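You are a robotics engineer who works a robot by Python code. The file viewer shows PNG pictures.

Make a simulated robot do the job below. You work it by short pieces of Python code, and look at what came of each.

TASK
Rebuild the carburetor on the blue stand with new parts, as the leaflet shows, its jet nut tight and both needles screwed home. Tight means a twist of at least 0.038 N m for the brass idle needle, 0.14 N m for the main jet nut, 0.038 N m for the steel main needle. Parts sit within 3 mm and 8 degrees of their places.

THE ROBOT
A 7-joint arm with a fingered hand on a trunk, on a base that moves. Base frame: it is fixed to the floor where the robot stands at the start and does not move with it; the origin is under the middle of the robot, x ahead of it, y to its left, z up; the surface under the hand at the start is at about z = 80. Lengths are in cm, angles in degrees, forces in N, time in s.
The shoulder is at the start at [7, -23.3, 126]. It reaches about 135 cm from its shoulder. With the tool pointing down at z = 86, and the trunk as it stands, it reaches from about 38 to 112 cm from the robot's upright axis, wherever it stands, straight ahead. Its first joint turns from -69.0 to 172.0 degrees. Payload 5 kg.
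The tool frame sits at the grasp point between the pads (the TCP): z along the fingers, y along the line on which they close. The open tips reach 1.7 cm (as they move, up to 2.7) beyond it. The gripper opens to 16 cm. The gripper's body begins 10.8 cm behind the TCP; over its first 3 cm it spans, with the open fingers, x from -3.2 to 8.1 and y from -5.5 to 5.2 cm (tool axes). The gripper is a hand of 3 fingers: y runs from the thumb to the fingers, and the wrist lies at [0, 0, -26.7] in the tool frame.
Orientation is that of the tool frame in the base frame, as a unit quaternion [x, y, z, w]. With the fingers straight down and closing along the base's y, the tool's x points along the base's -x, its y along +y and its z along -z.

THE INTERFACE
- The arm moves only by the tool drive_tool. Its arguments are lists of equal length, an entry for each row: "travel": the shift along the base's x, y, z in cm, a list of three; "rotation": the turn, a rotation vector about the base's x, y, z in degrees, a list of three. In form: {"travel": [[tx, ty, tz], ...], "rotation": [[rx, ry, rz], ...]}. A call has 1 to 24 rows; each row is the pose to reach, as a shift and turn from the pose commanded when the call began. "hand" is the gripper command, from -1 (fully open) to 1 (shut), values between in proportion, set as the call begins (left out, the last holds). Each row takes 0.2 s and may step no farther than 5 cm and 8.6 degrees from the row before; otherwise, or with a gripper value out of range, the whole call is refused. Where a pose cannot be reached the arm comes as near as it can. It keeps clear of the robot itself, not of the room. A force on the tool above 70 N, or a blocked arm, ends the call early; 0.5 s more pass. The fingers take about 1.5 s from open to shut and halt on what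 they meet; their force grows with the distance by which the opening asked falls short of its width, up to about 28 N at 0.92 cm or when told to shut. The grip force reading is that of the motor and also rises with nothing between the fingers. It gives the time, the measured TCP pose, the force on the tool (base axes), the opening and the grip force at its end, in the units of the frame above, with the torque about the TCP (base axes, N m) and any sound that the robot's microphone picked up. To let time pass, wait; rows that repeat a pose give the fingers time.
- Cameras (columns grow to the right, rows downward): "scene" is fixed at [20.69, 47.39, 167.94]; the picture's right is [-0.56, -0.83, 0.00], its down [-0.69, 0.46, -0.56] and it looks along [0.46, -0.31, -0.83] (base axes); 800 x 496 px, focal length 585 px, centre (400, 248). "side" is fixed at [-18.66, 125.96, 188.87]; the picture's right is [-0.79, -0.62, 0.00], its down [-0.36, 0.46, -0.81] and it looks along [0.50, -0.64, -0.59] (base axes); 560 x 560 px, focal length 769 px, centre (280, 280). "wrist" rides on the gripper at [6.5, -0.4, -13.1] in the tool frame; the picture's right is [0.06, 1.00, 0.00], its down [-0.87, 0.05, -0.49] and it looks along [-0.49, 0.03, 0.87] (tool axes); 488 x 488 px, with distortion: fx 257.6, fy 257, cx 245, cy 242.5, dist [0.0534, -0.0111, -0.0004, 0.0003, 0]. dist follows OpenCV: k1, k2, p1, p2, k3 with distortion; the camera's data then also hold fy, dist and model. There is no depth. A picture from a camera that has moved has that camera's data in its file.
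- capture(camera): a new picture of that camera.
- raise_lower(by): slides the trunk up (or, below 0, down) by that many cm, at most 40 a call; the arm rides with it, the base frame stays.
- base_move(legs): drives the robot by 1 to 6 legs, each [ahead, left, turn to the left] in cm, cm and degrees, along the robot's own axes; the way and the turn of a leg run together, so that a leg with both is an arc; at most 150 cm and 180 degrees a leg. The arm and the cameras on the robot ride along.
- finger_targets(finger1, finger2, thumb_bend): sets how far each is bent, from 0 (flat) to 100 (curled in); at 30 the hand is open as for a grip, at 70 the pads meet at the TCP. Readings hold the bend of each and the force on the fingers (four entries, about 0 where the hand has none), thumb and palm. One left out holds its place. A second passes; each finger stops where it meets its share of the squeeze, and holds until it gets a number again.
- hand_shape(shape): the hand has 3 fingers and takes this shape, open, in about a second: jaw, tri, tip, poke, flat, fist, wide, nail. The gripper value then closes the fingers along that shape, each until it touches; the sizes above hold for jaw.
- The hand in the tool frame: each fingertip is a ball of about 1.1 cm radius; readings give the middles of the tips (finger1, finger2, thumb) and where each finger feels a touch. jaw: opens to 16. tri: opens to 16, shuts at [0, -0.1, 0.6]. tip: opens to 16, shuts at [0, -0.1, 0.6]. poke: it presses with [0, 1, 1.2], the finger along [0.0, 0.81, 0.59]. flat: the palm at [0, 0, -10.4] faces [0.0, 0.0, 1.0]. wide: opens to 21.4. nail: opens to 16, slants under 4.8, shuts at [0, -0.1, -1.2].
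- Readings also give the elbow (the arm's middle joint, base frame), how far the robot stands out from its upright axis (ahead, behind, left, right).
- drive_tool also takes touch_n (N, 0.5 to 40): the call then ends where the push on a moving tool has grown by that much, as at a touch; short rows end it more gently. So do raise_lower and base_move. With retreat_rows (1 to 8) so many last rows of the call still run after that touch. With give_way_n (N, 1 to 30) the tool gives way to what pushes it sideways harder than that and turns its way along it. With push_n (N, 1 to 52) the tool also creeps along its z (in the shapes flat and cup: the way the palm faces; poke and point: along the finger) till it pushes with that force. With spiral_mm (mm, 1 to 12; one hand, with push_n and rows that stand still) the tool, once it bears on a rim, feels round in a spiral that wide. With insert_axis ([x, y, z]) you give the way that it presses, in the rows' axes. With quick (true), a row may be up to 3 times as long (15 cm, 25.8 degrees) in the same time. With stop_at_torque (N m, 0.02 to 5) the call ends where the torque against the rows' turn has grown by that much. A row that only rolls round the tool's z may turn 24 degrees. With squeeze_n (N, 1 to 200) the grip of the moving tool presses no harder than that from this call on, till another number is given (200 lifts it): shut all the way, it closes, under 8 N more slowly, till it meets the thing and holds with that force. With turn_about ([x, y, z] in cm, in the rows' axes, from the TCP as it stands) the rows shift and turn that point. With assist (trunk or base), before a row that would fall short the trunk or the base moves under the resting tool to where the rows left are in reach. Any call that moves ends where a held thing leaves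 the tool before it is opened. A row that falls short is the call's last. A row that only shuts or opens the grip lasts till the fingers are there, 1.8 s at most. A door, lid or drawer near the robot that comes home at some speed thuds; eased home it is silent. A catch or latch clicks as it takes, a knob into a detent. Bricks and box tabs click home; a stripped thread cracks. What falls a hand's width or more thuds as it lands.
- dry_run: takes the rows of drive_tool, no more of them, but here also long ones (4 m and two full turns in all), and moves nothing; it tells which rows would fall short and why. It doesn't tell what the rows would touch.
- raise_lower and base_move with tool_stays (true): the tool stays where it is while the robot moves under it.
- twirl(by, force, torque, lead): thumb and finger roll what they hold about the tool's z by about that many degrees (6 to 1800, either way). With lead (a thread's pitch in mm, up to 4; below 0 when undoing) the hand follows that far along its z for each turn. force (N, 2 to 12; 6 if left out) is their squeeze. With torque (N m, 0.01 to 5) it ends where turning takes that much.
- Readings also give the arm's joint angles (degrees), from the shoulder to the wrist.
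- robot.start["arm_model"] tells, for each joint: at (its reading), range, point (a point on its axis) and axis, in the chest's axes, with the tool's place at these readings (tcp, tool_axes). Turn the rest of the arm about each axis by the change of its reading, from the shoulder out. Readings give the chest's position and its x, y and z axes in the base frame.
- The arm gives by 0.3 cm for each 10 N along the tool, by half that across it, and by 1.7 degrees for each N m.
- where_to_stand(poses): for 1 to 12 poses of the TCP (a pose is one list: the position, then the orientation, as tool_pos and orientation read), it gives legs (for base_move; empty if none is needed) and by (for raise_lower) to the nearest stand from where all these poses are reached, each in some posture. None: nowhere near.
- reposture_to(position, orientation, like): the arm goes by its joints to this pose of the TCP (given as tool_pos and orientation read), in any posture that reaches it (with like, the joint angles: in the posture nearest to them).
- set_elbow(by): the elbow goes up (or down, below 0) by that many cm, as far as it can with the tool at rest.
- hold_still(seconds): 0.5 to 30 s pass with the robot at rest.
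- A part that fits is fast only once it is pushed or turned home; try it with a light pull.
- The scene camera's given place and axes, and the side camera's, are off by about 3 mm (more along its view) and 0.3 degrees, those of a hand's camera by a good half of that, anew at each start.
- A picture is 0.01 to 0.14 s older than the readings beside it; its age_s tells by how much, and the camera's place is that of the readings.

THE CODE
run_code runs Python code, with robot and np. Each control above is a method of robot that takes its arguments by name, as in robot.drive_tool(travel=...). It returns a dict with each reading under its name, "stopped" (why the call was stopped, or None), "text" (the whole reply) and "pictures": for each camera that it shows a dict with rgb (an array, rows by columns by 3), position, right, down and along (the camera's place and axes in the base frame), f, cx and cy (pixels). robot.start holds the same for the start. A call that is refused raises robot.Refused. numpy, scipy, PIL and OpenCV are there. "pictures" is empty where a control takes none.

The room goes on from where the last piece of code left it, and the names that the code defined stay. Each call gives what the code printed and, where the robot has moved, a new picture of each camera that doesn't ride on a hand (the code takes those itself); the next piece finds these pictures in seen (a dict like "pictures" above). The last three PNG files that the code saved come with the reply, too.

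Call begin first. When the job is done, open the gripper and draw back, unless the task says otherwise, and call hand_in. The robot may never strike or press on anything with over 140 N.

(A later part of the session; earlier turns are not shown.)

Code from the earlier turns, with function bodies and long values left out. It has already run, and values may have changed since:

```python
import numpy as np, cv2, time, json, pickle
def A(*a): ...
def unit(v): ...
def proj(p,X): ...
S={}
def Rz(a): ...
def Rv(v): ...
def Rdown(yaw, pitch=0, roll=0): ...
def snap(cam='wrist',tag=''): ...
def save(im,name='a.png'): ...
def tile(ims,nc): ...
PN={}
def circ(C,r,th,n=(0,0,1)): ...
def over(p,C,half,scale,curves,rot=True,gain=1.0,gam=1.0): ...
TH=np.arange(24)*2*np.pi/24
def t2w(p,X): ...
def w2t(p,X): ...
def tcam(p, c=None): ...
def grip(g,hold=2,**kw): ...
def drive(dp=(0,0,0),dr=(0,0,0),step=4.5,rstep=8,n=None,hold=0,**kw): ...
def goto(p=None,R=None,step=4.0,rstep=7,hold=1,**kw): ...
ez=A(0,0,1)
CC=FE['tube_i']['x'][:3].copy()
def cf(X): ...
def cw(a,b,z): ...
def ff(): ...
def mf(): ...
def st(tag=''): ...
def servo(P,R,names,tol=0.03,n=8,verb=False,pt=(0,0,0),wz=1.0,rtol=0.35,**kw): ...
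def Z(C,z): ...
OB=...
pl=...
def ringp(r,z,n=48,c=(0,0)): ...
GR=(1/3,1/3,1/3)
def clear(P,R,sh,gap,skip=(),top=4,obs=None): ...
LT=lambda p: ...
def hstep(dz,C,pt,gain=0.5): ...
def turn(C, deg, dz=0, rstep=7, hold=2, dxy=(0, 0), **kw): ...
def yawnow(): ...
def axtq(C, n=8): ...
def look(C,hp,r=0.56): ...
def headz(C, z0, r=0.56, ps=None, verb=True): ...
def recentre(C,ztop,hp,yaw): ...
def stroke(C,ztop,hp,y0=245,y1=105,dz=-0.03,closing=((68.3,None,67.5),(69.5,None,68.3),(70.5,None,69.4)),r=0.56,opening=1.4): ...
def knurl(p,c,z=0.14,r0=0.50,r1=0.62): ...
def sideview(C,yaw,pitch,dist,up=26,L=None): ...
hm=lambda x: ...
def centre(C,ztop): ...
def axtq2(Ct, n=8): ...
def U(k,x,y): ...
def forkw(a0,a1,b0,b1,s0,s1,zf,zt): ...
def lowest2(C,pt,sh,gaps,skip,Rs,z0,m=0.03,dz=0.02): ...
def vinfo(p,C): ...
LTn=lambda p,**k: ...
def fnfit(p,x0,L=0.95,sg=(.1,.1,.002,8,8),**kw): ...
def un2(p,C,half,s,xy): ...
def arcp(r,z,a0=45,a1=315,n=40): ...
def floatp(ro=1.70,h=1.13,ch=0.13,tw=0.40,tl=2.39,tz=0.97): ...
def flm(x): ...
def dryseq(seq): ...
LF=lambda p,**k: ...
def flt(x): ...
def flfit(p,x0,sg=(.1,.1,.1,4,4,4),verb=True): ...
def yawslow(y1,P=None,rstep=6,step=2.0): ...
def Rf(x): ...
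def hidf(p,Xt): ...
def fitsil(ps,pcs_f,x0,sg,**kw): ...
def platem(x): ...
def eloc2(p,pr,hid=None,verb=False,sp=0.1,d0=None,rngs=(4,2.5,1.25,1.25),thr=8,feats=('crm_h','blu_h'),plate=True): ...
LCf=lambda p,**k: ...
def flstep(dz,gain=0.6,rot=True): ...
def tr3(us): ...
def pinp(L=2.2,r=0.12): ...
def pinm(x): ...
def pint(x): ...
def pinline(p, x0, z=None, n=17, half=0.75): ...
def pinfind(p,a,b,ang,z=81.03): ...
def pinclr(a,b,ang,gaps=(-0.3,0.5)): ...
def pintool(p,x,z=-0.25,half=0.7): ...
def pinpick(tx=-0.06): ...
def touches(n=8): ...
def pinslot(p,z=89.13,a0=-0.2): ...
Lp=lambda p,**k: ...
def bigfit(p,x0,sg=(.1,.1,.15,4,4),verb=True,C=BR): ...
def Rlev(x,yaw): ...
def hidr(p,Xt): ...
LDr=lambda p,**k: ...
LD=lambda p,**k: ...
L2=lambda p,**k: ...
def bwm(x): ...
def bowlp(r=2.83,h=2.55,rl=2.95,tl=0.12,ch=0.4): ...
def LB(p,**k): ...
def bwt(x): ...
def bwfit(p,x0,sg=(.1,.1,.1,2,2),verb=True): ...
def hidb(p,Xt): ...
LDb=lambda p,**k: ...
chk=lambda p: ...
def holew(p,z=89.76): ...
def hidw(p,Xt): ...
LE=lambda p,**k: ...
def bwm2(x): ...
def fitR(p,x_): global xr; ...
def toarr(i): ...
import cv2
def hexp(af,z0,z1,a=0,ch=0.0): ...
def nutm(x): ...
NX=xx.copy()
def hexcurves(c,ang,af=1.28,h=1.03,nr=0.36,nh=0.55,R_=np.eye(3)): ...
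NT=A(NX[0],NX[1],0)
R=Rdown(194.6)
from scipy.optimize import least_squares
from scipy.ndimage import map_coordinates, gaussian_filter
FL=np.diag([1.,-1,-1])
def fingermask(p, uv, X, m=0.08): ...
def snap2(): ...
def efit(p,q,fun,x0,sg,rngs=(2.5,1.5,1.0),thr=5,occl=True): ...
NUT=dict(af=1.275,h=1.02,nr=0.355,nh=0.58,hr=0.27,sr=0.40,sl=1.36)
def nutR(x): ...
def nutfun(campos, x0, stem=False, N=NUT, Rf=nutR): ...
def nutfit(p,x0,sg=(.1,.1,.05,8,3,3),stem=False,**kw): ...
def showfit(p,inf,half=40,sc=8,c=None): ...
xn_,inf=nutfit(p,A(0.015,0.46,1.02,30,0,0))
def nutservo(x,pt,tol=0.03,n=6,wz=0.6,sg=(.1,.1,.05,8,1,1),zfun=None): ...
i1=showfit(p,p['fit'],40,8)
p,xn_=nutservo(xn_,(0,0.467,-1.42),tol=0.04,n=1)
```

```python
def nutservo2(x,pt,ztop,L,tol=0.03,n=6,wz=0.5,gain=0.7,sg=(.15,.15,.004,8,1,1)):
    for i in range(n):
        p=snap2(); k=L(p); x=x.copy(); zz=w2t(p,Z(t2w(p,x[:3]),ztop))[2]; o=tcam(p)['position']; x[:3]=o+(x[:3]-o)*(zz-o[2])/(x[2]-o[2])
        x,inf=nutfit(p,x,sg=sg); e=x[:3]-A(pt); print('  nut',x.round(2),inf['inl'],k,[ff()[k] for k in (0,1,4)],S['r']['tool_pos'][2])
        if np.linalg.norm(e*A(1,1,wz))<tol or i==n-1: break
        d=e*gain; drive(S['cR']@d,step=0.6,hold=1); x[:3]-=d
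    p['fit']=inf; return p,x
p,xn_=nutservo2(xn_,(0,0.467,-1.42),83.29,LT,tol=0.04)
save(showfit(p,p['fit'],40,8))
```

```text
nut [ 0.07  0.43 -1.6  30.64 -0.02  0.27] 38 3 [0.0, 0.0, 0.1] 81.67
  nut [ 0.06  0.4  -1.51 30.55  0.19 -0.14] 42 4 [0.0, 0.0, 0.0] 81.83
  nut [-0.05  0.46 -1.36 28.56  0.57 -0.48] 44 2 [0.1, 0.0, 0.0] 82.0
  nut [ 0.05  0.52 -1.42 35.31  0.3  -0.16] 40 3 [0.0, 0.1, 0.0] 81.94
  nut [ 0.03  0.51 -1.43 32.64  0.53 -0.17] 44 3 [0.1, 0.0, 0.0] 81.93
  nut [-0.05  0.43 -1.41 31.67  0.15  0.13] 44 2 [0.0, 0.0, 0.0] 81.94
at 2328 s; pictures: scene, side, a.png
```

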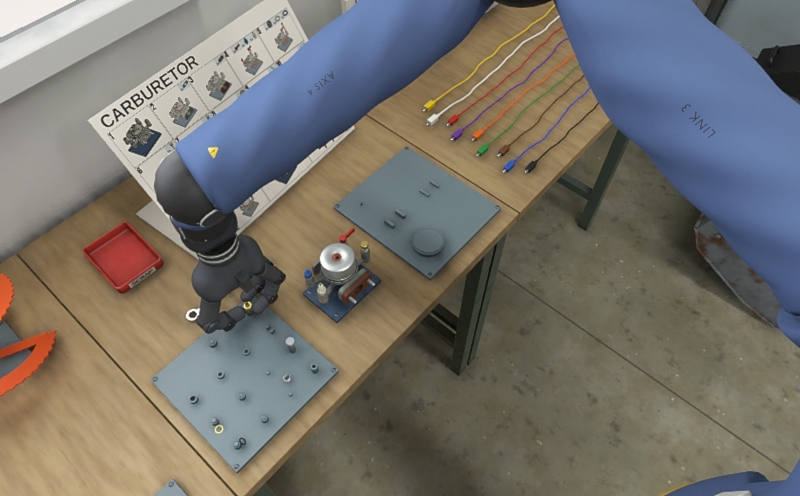

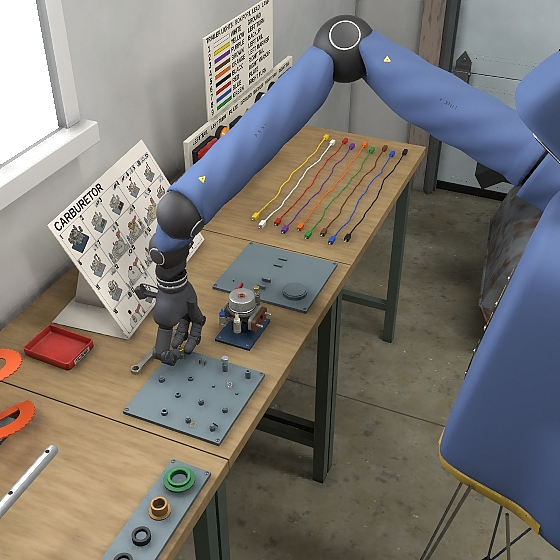

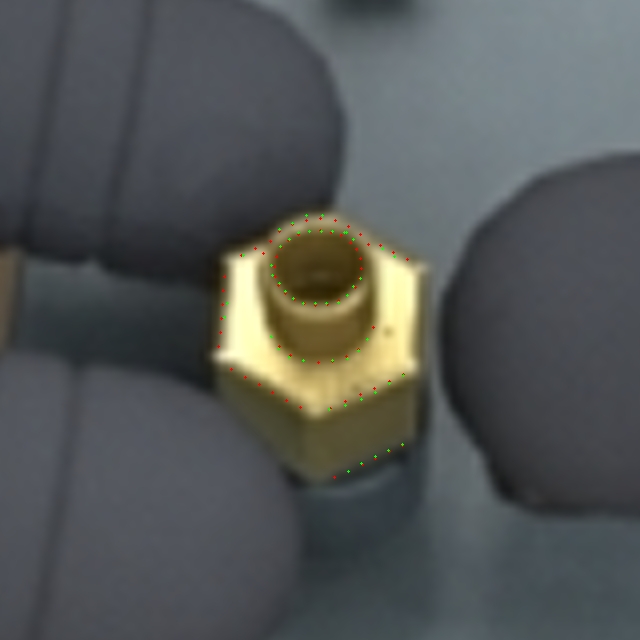

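```python
drive(hand=1,hold=6,squeeze_n=4); st()
p=snap2(); LT(p); xn_,inf=nutfit(p,xn_,sg=(.15,.15,.02,8,4,4)); print(xn_.round(2),inf['inl'], t2w(p,xn_[:3]))
save(showfit(p,inf,40,10))
```

```text
z 81.93 gap 0.05 gf 2.4 ff [1.0, 1.3, 0.1, 0.1, 1.8, 0.0] F [0.12, -0.12, 0.2] T [-0.02, -0.02, -0.01] tips [[1.45, 1.04, -1.21], [-1.53, 0.96, -1.19], [0.05, -1.33, -1.4]]  {'touch': [[0.62, 0.49, -1.22], [-0.66, 0.46, -1.27], [-0.01, -0.28, -1.29]]}
[ 0.01  0.44 -1.41 30.67  4.18 -1.7 ] 31 [72.876 42.785 83.246]
at 2330 s; pictures: scene, side, a.png
```

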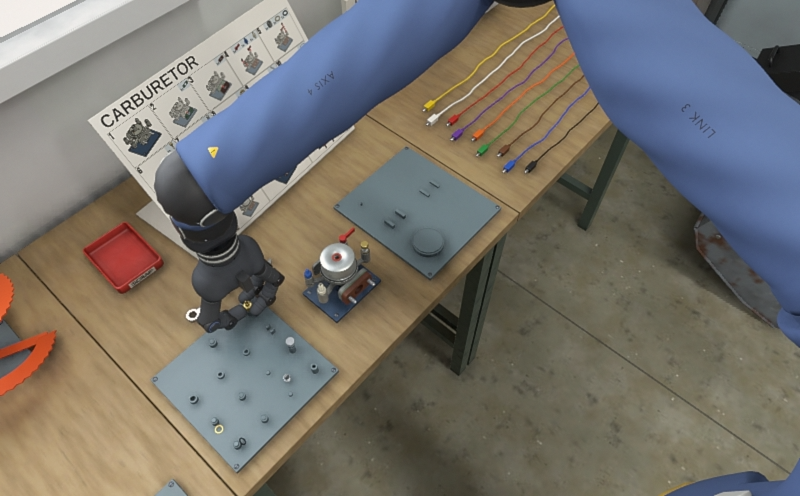

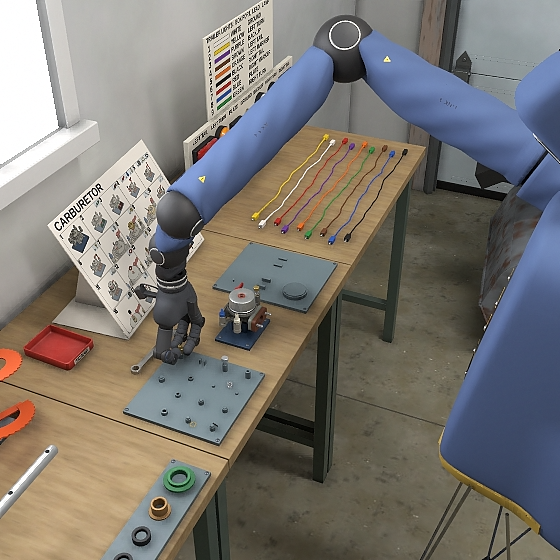

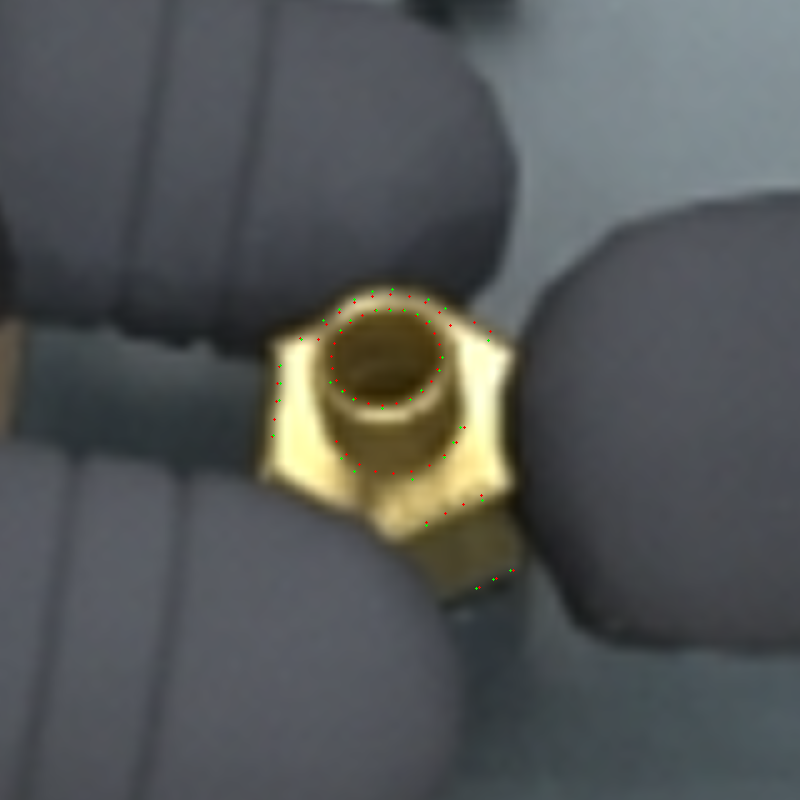

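```python
drive(hand=1,hold=3,squeeze_n=6); st(); ims=[]
for dz in (0.5,0.6,1.2):
    drive(A(0,0,dz),step=0.3,hold=1); st()
    p=snap2(); xn_,inf=nutfit(p,xn_,sg=(.1,.1,.02,8,4,4)); print(xn_.round(2),inf['inl'],S['r'].get('sound')); ims.append(showfit(p,inf,40,7))
save(tile(ims,3))
```

```text
z 81.93 gap 0.01 gf 5.5 ff [2.1, 2.2, 0.0, 0.0, 3.4, 0.1] F [-0.06, 0.14, -0.16] T [0.0, -0.01, -0.02] tips [[1.45, 1.04, -1.21], [-1.53, 0.96, -1.19], [-0.05, -1.23, -1.44]]  {'touch': [[0.7, 0.49, -1.2], [-0.69, 0.47, -1.17], [-0.01, -0.19, -1.31]]}
 z 82.49 gap 0.01 gf 5.7 ff [2.9, 2.7, 0.0, 0.0, 4.4, 0.1] F [-0.5, -0.5, 0.2] T [0.0, -0.01, 0.0] tips [[1.54, 0.9, -1.19], [-1.49, 0.9, -1.07], [0.03, -1.23, -1.3]]  {'touch': [[0.81, 0.53, -1.21], [-0.69, 0.59, -1.23], [0.0, -0.2, -1.32]]}
[ 0.03  0.49 -1.42 29.35  6.92 -1.71] 36 None
 z 83.08 gap 0.01 gf 5.9 ff [2.8, 2.7, 0.0, 0.0, 4.4, 0.1] F [0.8, -1.8, 0.2] T [-0.02, 0.0, -0.01] tips [[1.54, 0.9, -1.19], [-1.49, 0.9, -1.07], [0.03, -1.23, -1.3]]  {'touch': [[0.82, 0.48, -1.23], [-0.65, 0.49, -1.11], [0.03, -0.22, -1.34]]}
[ 0.04  0.49 -1.42 28.78  6.99 -1.36] 36 None
 z 84.03 gap 0.01 gf 5.4 ff [2.9, 2.7, 0.0, 0.0, 4.3, 0.1] F [0.2, -0.3, -0.1] T [0.02, -0.05, -0.03] tips [[1.54, 0.9, -1.19], [-1.49, 0.9, -1.07], [0.03, -1.23, -1.3]]  {'touch': [[0.8, 0.46, -1.16], [-0.72, 0.48, -1.19], [0.04, -0.13, -1.3]]}
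[ 0.06  0.49 -1.43 27.74  7.15  0.63] 35 None
at 2334 s; pictures: scene, side, a.png
```

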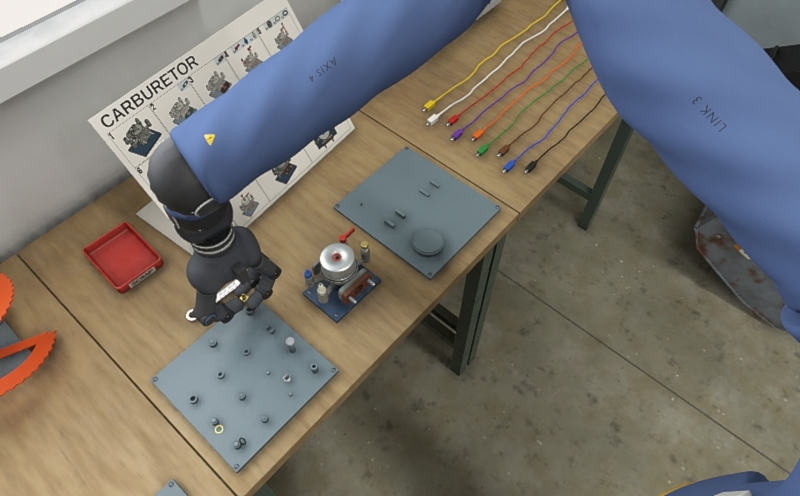

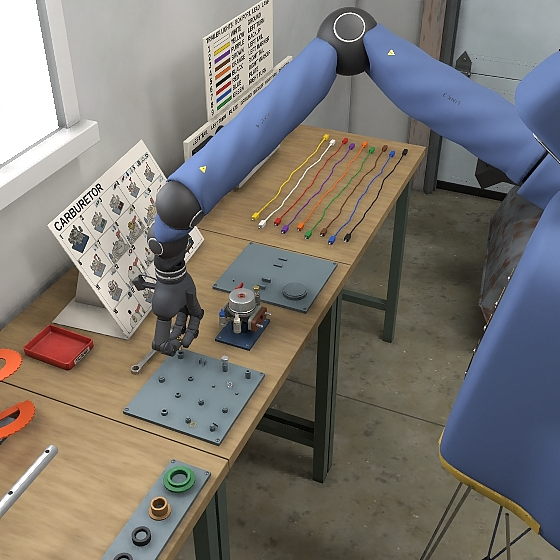

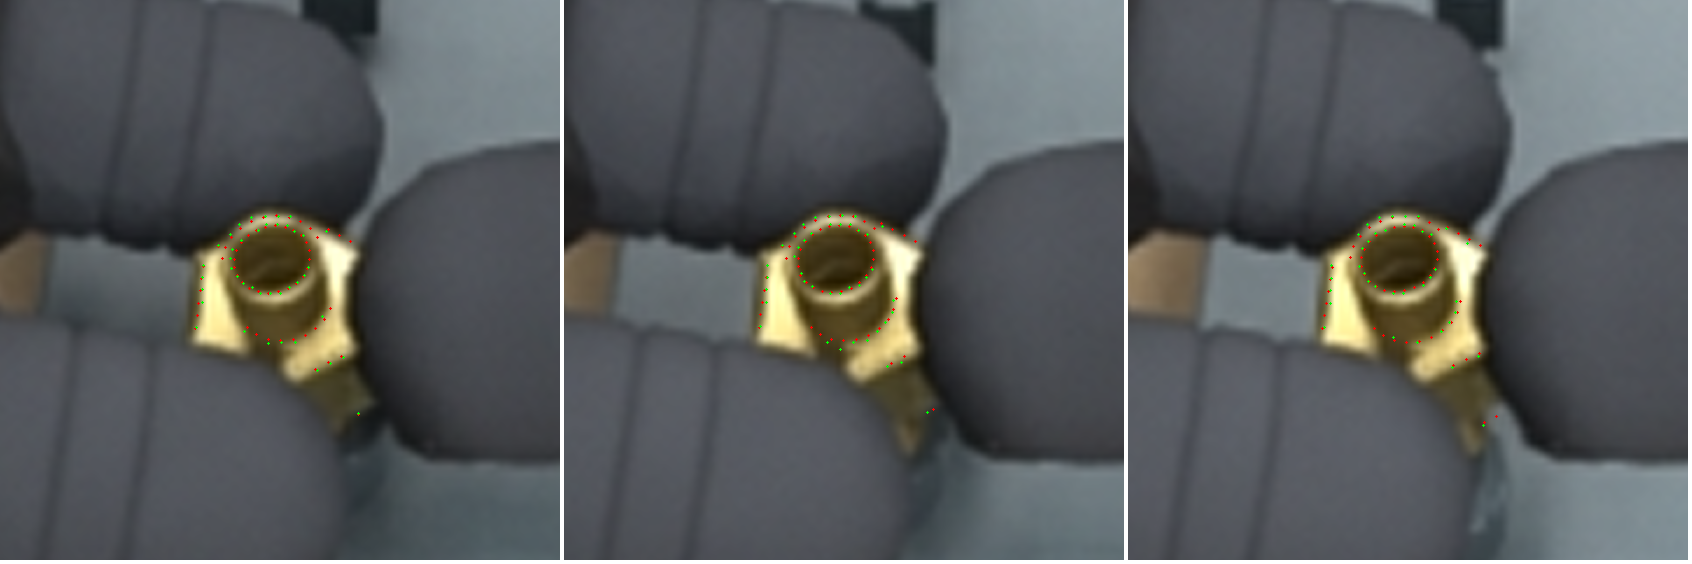

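```python
for k in ('nut','nutN'): OB.pop(k,None)
P=S['cp'].copy(); goto(A(P[0],P[1],88),step=1.5); p1=snap2()
goto(Z(NT+A(-6,3,0),94),step=2); st()
p=snap2(); xn_,inf=nutfit(p,xn_,sg=(.1,.1,.02,8,4,4)); print(xn_.round(2),inf['inl'])
def nutcurves(x,N=NUT):
    Rn=nutR(x); f=lambda Y:Y@Rn.T+x[:3]
    H=hexp(N['af'],-N['h'],0); e=[np.linspace(H[k+i],H[k+(i+1)%6],5) for k in(0,6) for i in range(6)]
    return [f(np.vstack(e)),f(np.vstack([ringp(N['sr'],-N['h']-N['sl'],24),ringp(N['sr'],-N['h'],24)]))]
def showc(p,curves,C,half=40,sc=8,q=None,gam=1.0):
    q=q or tcam(p); c0=np.round(np.ravel(proj(q,C))).astype(int)-half
    im=cv2.warpAffine(p['rgb'],np.array([[sc,0,-(c0[0]-0.5)*sc-0.5],[0,sc,-(c0[1]-0.5)*sc-0.5]],float),(2*half*sc,2*half*sc),flags=cv2.INTER_CUBIC)
    im=np.ascontiguousarray((255*(im/255.)**gam).astype(np.uint8))
    for cv,col in zip(curves,((255,0,0),(0,255,0),(0,255,255),(255,0,255))):
        for u in proj(q,cv): cv2.circle(im,tuple(np.round((u-c0+0.5)*sc-0.5).astype(int).tolist()),1,col,-1)
    return np.ascontiguousarray(im[::-1,::-1])
save(tile([showc(q,nutcurves(xn_),A(0,0.3,-0.5),28,14,gam=0.6) for q in (p1,p)],2))
```

```text
z 93.73 gap 0.01 gf 6.3 ff [3.0, 2.7, 0.0, 0.1, 4.3, 0.1] F [-0.4, 0.4, -0.2] T [0.01, -0.02, -0.01] tips [[1.54, 0.9, -1.19], [-1.49, 0.9, -1.07], [0.03, -1.23, -1.3]]  {'touch': [[0.82, 0.57, -1.14], [-0.77, 0.54, -1.3], [0.04, -0.14, -1.33]]}
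[ 0.07  0.51 -1.43 24.72  5.92  1.09] 36
at 2336 s; pictures: scene, side, a.png
```

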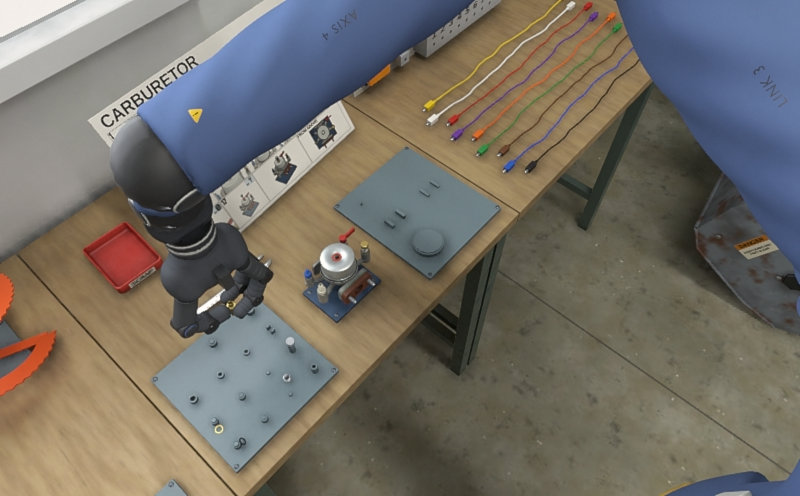

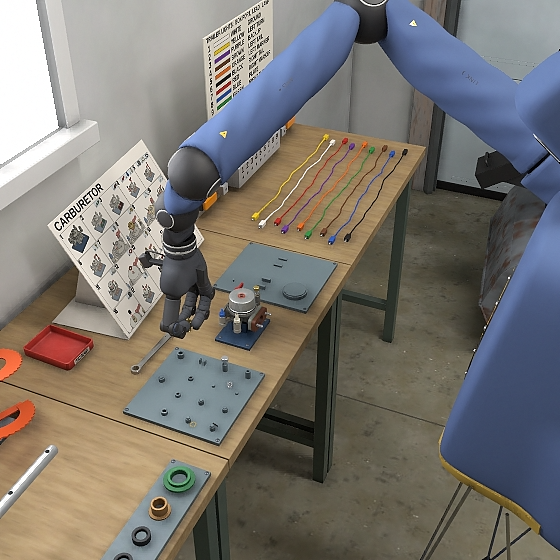

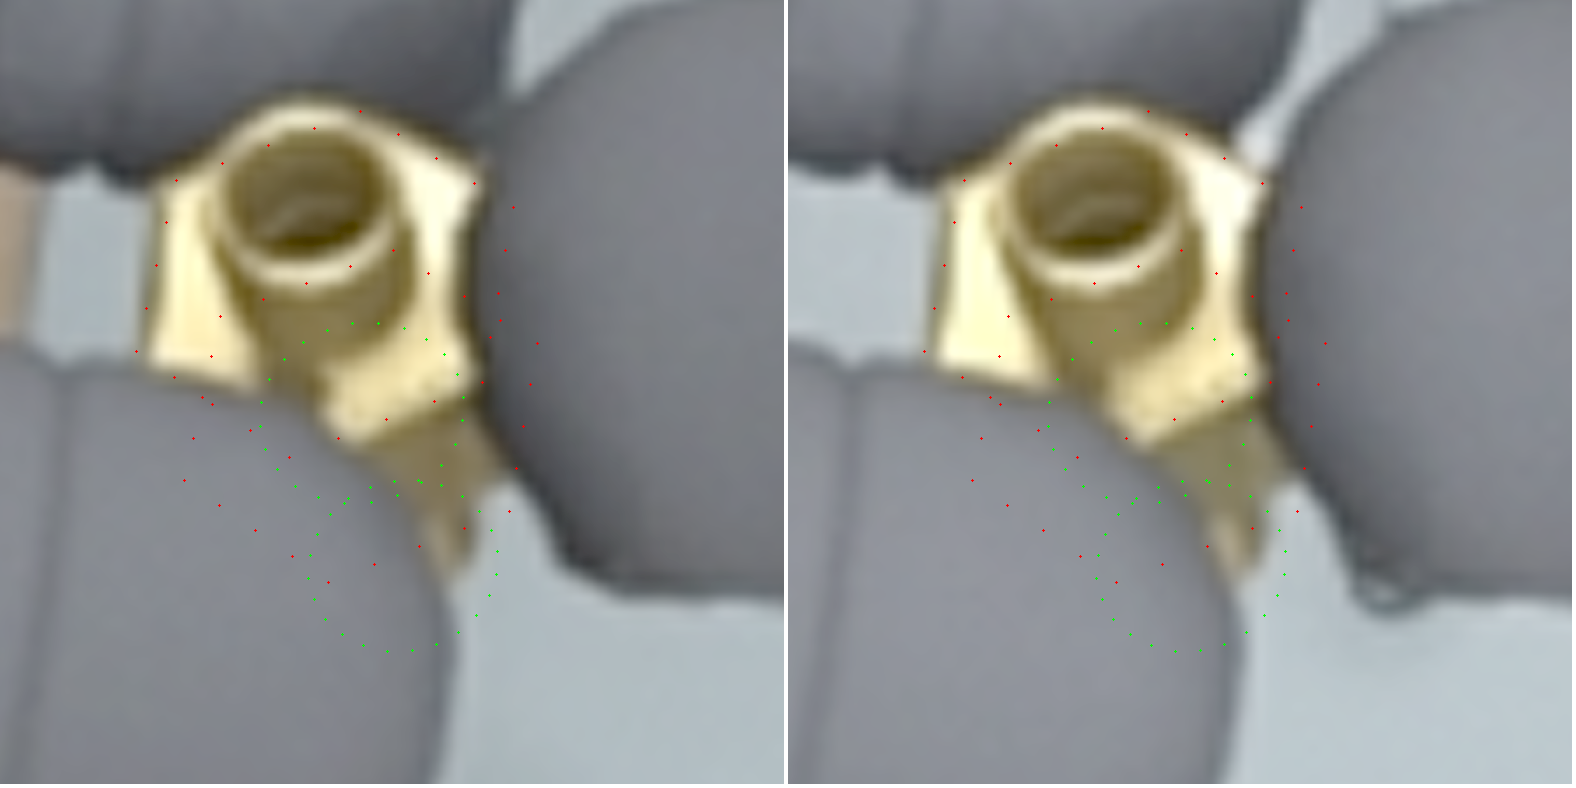

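```python
def nutfun2(x0,N=NUT):
    X=[];T=[];P=[];W=[]
    H=hexp(N['af'],-N['h'],0); Rn=nutR(x0)
    def edge(k,dirn,f0,f1,n,w,pol):
        i=int(np.argmax([ (Rn@unit(A(*(H[j]+H[(j+1)%6])[:2],0)))@dirn for j in range(6)]))
        a,b=H[k+i],H[k+(i+1)%6]
        if (Rn@(b-a))@np.cross(A(0,0,1),dirn)<0: a,b=b,a
        for f in np.linspace(f0,f1,n): X.append(a+(b-a)*f);T.append(unit(b-a));P.append(pol);W.append(w)
    d=lambda a:A(np.cos(np.radians(a)),np.sin(np.radians(a)),0)
    edge(6,d(90),0.15,0.85,7,GR,0); edge(6,d(-30),0.15,0.85,7,GR,0); edge(6,d(-150),0.5,0.9,4,GR,0)
    edge(0,d(-30),0.14,0.30,4,GR,0)
    for th in np.radians(np.arange(0,360,15)):
        u=A(np.cos(th),np.sin(th),0); tt=A(-u[1],u[0],0)
        X.append(u*N['hr']+A(0,0,N['nh']));T.append(tt);P.append(0);W.append(GR)
        if (Rn@u)[0]<-0.6 or (Rn@u)[0]>0.4: X.append(u*N['nr']+A(0,0,N['nh']));T.append(tt);P.append(0);W.append(GR)
    X,T,P,W=map(np.array,(X,T,P,W)); K=np.ones(len(X),bool)
    return lambda x:(X@nutR(x).T+x[:3],T@nutR(x).T,W,P,K)
ims=[]
for q in (p1,p):
    for ty in (-2,-6):
        x0=A(0.04,0.49,-1.42,29,6.5,ty); xx,inf=efit(q,tcam(q),nutfun2(x0),x0,A(.1,.1,.02,6,6,6),rngs=(1.5,1.25,1.0),occl=False); print(xx.round(2),inf['n'],inf['inl'],inf['med'])
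    ims.append(showfit(q,inf,28,14,c=np.ravel(proj(tcam(q),A(0,0.3,-0.5)))))
ims[0]=showc(p,nutcurves(xx),A(0,0.3,-0.5),28,14,gam=0.6)
save(tile(ims,2))
ic=toarr(PN[13])[0:130,560:700]; save(cv2.resize(ic,None,fx=5,fy=5,interpolation=cv2.INTER_CUBIC),'b.png')
```

```text
[ 0.02  0.48 -1.42 28.55  7.08 -3.43] 45 42 0.17559390891967885
[ 0.02  0.49 -1.42 28.72  7.45 -3.49] 49 44 0.18898282085821336
[ 0.03  0.48 -1.42 29.64  7.95 -2.95] 43 38 0.19522139949523767
[ 0.03  0.48 -1.43 30.18  7.93 -3.43] 48 43 0.2425892149085016
at 2336 s; pictures: a.png, b.png
```

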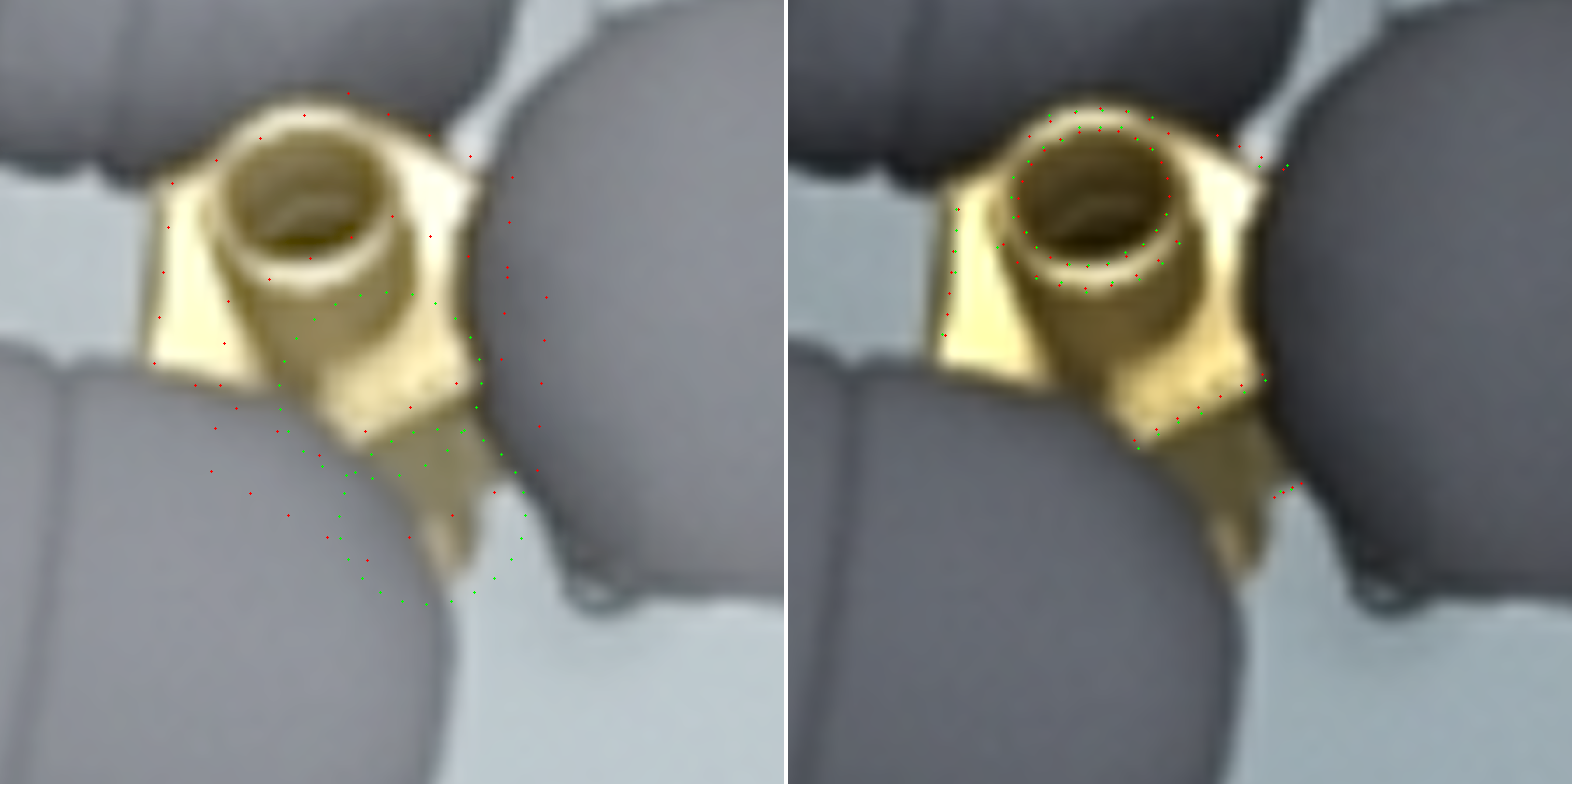

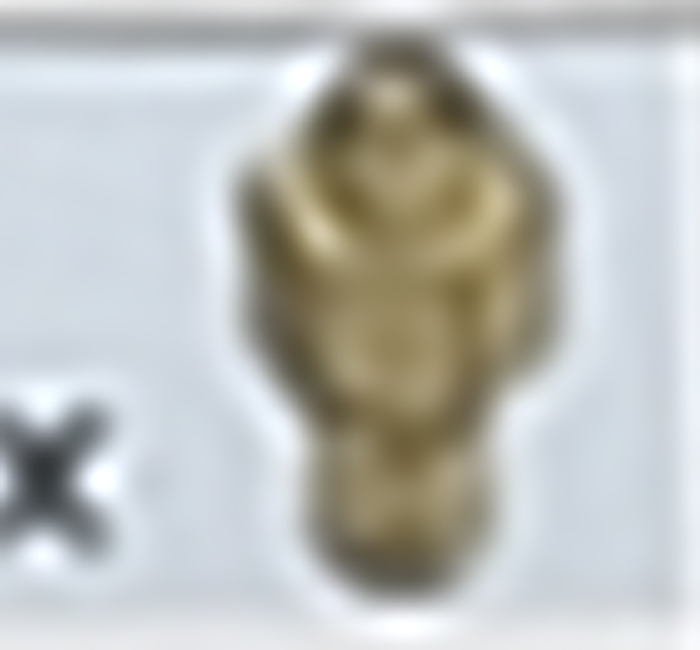

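```python
Ntop=xx[:3]+nutR(xx)@A(0,0,NUT['nh'])
xh=A(0,0,0,29,4.6,-2.6); xh[:3]=Ntop-nutR(xh)@A(0,0,NUT['nh']); tipn=xh[:3]+nutR(xh)@A(0,0,-NUT['h']-NUT['sl']); print(Ntop,xh,tipn)
Rn=Rdown(194.6)@Rv(A(xh[4],xh[5],0)).T; print(Rn@nutR(xh)@ez)
print(clear(Z(CC,89.0)-Rn@tipn,Rn,'nail',0.05,top=4))
goto(Z(CC,93)-Rn@tipn,Rn,step=2.5,rstep=3); goto(Z(CC,91.2)-Rn@tipn,Rn,step=1)
p=servo(Z(CC,90.8),Rn,LE,pt=tipn,tol=0.04,wz=0.5)
p=snap2(); print(LE(p)); st()
def neckfit(p,N0):
    th=np.radians(np.arange(0,360,15)); U=np.c_[np.cos(th),np.sin(th),0*th]; T=np.c_[-U[:,1],U[:,0],0*th]; Rr=Rv(A(xh[4],xh[5],0))
    X=U@Rr.T; T=T@Rr.T
    f=lambda x:(x[:3]+X*x[3],T,np.tile(GR,(24,1)),np.zeros(24),np.ones(24,bool))
    return efit(p,tcam(p),f,np.r_[N0,0.275],A(.1,.1,.005,.01),rngs=(1.5,1.0),occl=False)
nk0,inf=neckfit(p,Ntop); print(nk0,inf['inl'])
cv=[w2t(p,y) for y in circ(Z(CC,89.92),0.45,TH)]
save(showc(p,nutcurves(xh)+[np.array(cv)],A(0,0.3,0.3),40,12,gam=0.8))
```

```text
[ 0.061  0.564 -2.001] [ 0.034  0.518 -1.424 29.     4.6   -2.6  ] [-0.073  0.327  0.946]
[-0.  0.  1.]
[(-0.05, 'bowlC', 2), (0.46, 'forkM', 2), (0.47, 'forkP', 2), (0.57, 'tube', 1)]
servo end [-0.001  0.011  0.057] [-0.071 -0.015  0.144] it 3 n 7
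8
 z 91.74 gap 0.01 gf 5.9 ff [3.0, 2.8, 0.1, 0.0, 4.3, 0.0] F [0.5, 0.2, -0.5] T [-0.01, 0.0, -0.04] tips [[1.54, 0.9, -1.19], [-1.49, 0.9, -1.07], [-0.02, -1.21, -1.3]]  {'touch': [[0.73, 0.49, -1.19], [-0.69, 0.5, -1.2], [-0.01, -0.26, -1.26]]}
[ 0.054  0.575 -2.001  0.275] 21
at 2341 s; pictures: scene, side, a.png
```

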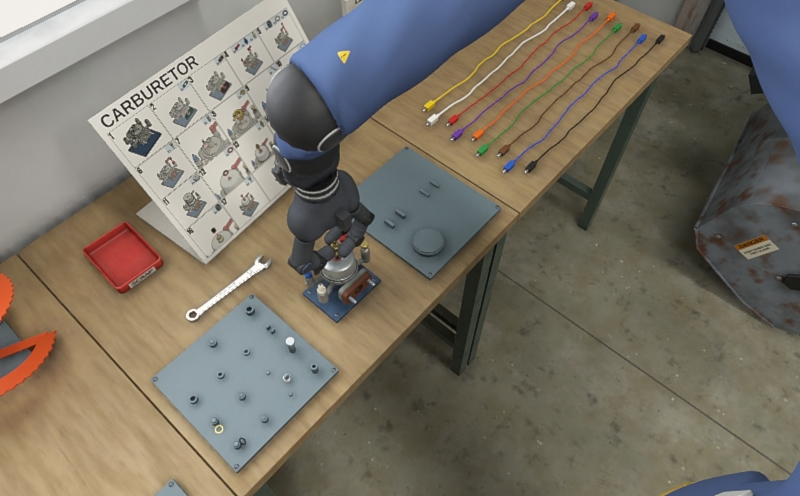

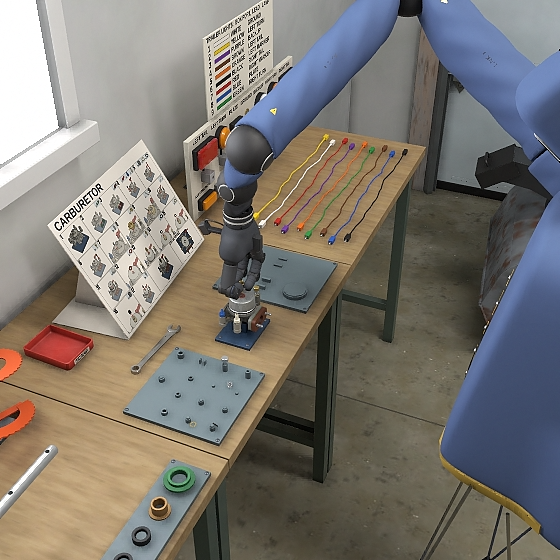

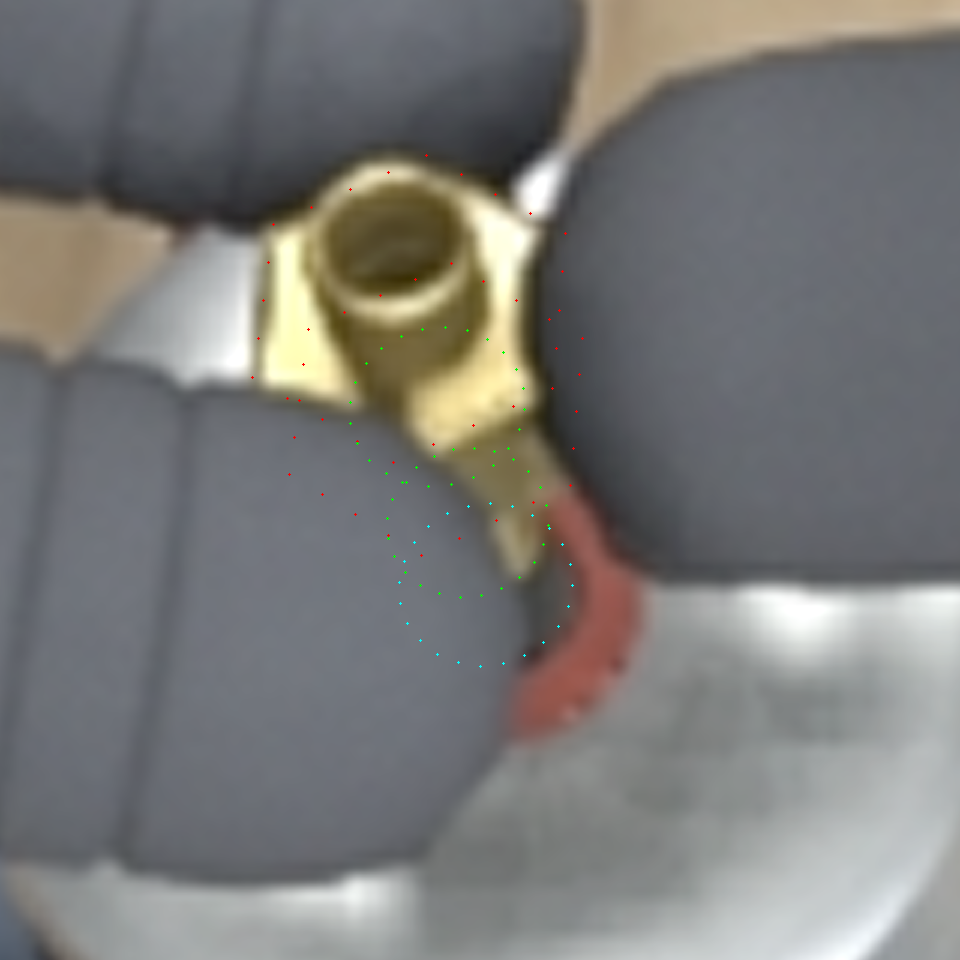

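```python
def nstep(dz,C,gain=0.6,show=True):
    global pl
    X=t2w(pl,tipn); e=(A(C)-X)*A(1,1,0)
    drive(e*gain*(np.linalg.norm(e)>0.02)+A(0,0,-dz),hold=3); p=snap2(); k=LE(p); nk,inf=neckfit(p,nk0[:3]); X=t2w(p,tipn); pl=p
    print('tip z %.2f'%X[2],'ab',cf(X)[:2].round(2),k,'neck d',(nk-nk0)[:2].round(3),'ff',[ff()[k] for k in(0,1,4)],'F',mf(),S['r'].get('sound') or '')
    p['nk']=nk; p['X']=X; return p
pl=p; Cn=cw(0.03,0.01,0); log=[]
for dz in (0.35,0.25,0.1,0.1,0.1,0.1,0.1,0.1):
    p=nstep(dz,Cn); log.append(p)
    if np.linalg.norm((p['nk']-nk0)[:2])>0.04 or mf()[2]>1.5: break
save(tile([showc(q,[nutcurves(xh)[1]],A(0,0.3,0.3),32,8,gam=0.8) for q in log[-6:]],3))
```

```text
tip z 90.45 ab [0.06 0.01] 8 neck d [0. 0.] ff [3.0, 2.8, 4.4] F [0.07, 0.09, -0.25] 
tip z 90.24 ab [0.19 0.02] 4 neck d [-0.001 -0.   ] ff [2.9, 2.8, 4.4] F [0.05, -0.09, -0.18] 
tip z 90.07 ab [-0.11  0.02] 7 neck d [0.001 0.   ] ff [3.0, 2.8, 4.3] F [-0.16, 0.12, 0.08] 
tip z 89.99 ab [-0.06 -0.04] 6 neck d [ 0.001 -0.   ] ff [3.0, 2.8, 4.3] F [0.18, 0.08, -0.05] 
tip z 89.94 ab [ 0.03 -0.  ] 7 neck d [0.001 0.   ] ff [2.9, 2.8, 4.2] F [-0.24, 0.06, -0.21] 
tip z 89.82 ab [ 0.04 -0.04] 6 neck d [ 0.001 -0.   ] ff [3.0, 2.8, 4.2] F [-0.15, 0.16, 0.19] 
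tip z 89.64 ab [0.05 0.02] 7 neck d [-0.     0.001] ff [2.9, 2.9, 4.2] F [-0.1, 0.25, 0.07] 
tip z 89.53 ab [-0.02  0.05] 7 neck d [0.001 0.001] ff [3.0, 2.8, 4.2] F [0.13, 0.35, -0.1]
at 2348 s; pictures: scene, side, a.png
```

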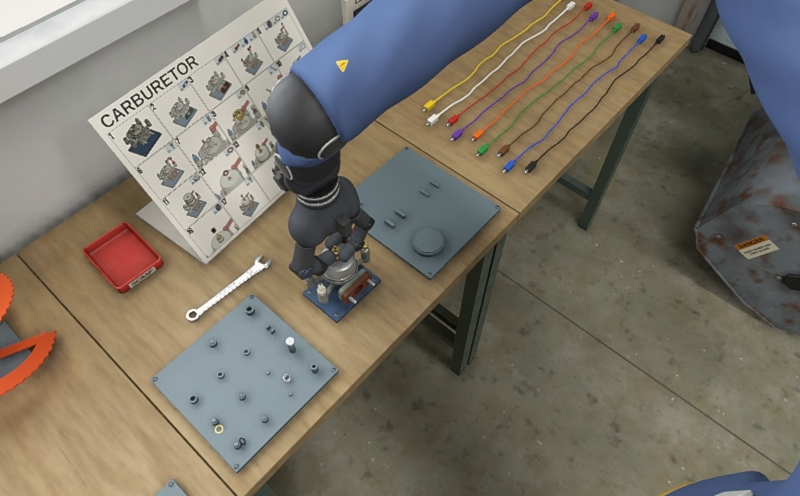

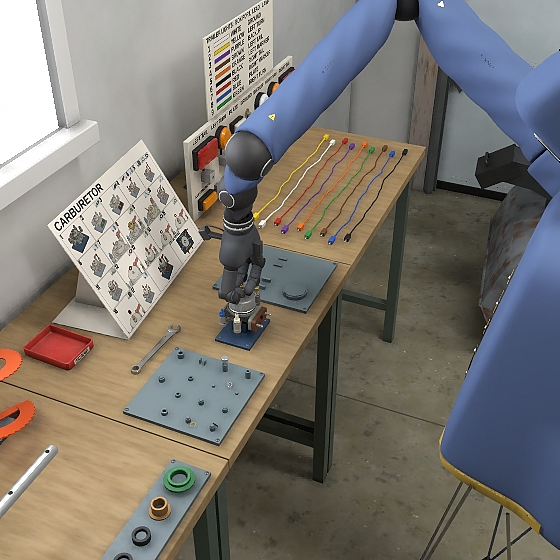

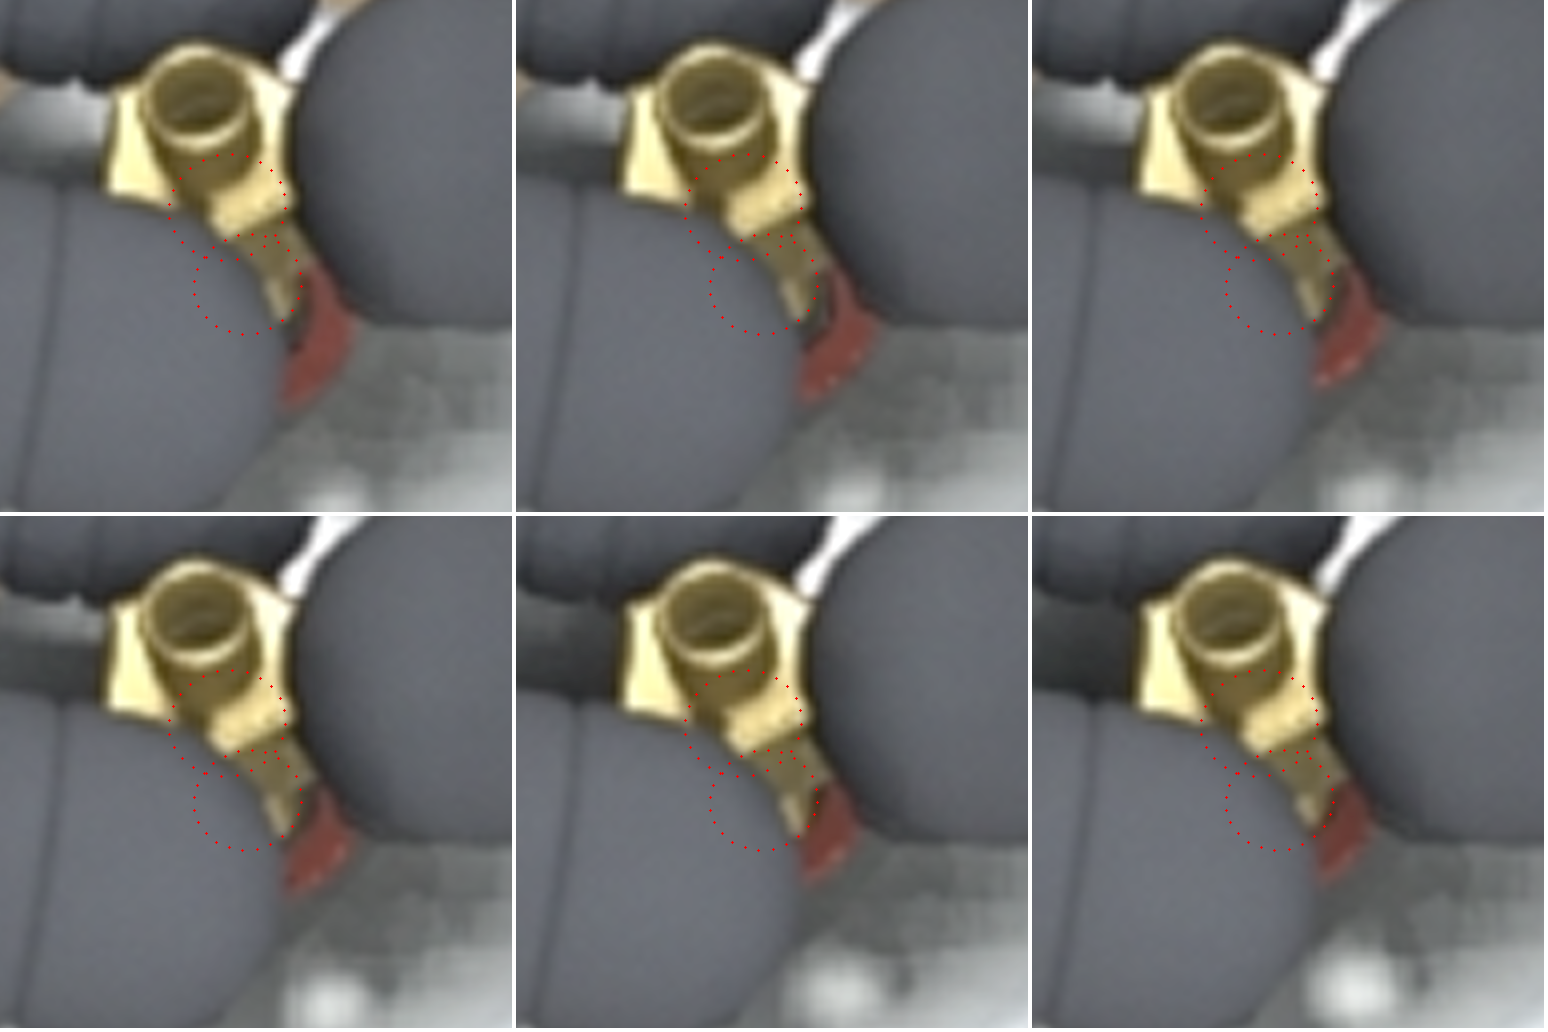

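```python
log=[]
for dz in (0.08,0.08,0.08,0.08,0.08,0.08,0.08):
    p=nstep(dz,CC,gain=0.4); log.append(p)
    if np.linalg.norm((p['nk']-nk0)[:2])>0.04 or mf()[2]>1.3: break
st()
save(tile([showc(q,[nutcurves(xh)[1]],A(0,0.3,0.3),32,8,gam=0.8) for q in log[-3:]],3))
```

```text
tip z 89.50 ab [-0.01  0.01] 7 neck d [-0.001  0.   ] ff [3.1, 2.7, 4.1] F [-0.11, -0.17, -0.11] 
tip z 89.37 ab [-0.01 -0.03] 7 neck d [0.001 0.   ] ff [3.0, 2.8, 4.2] F [0.13, 0.01, -0.56] 
tip z 89.36 ab [-0.01 -0.04] 7 neck d [-0. -0.] ff [3.0, 2.7, 4.2] F [0.14, 0.13, -0.13] 
tip z 89.23 ab [0.   0.06] 8 neck d [0.001 0.001] ff [3.1, 2.9, 4.2] F [-0.12, 0.21, 0.0] 
tip z 89.19 ab [0.01 0.02] 7 neck d [0.002 0.   ] ff [3.0, 2.8, 4.2] F [-0.08, -0.45, -0.25] 
tip z 89.07 ab [ 0.02 -0.02] 8 neck d [0.001 0.005] ff [3.3, 3.1, 4.2] F [-0.35, 0.43, -0.24] 
tip z 89.07 ab [ 0.01 -0.02] 8 neck d [0.002 0.005] ff [3.1, 3.0, 4.3] F [-0.04, -0.32, -0.21] 
 z 89.96 gap 0.01 gf 5.8 ff [3.1, 3.0, 0.1, 0.0, 4.3, 0.0] F [-0.04, -0.32, -0.21] T [0.0, -0.01, -0.01] tips [[1.54, 0.9, -1.19], [-1.49, 0.91, -1.22], [-0.02, -1.21, -1.3]]  {'touch': [[0.86, 0.59, -1.12], [-0.66, 0.43, -1.11], [0.06, -0.26, -1.31]]}
at 2355 s; pictures: scene, side, a.png
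```

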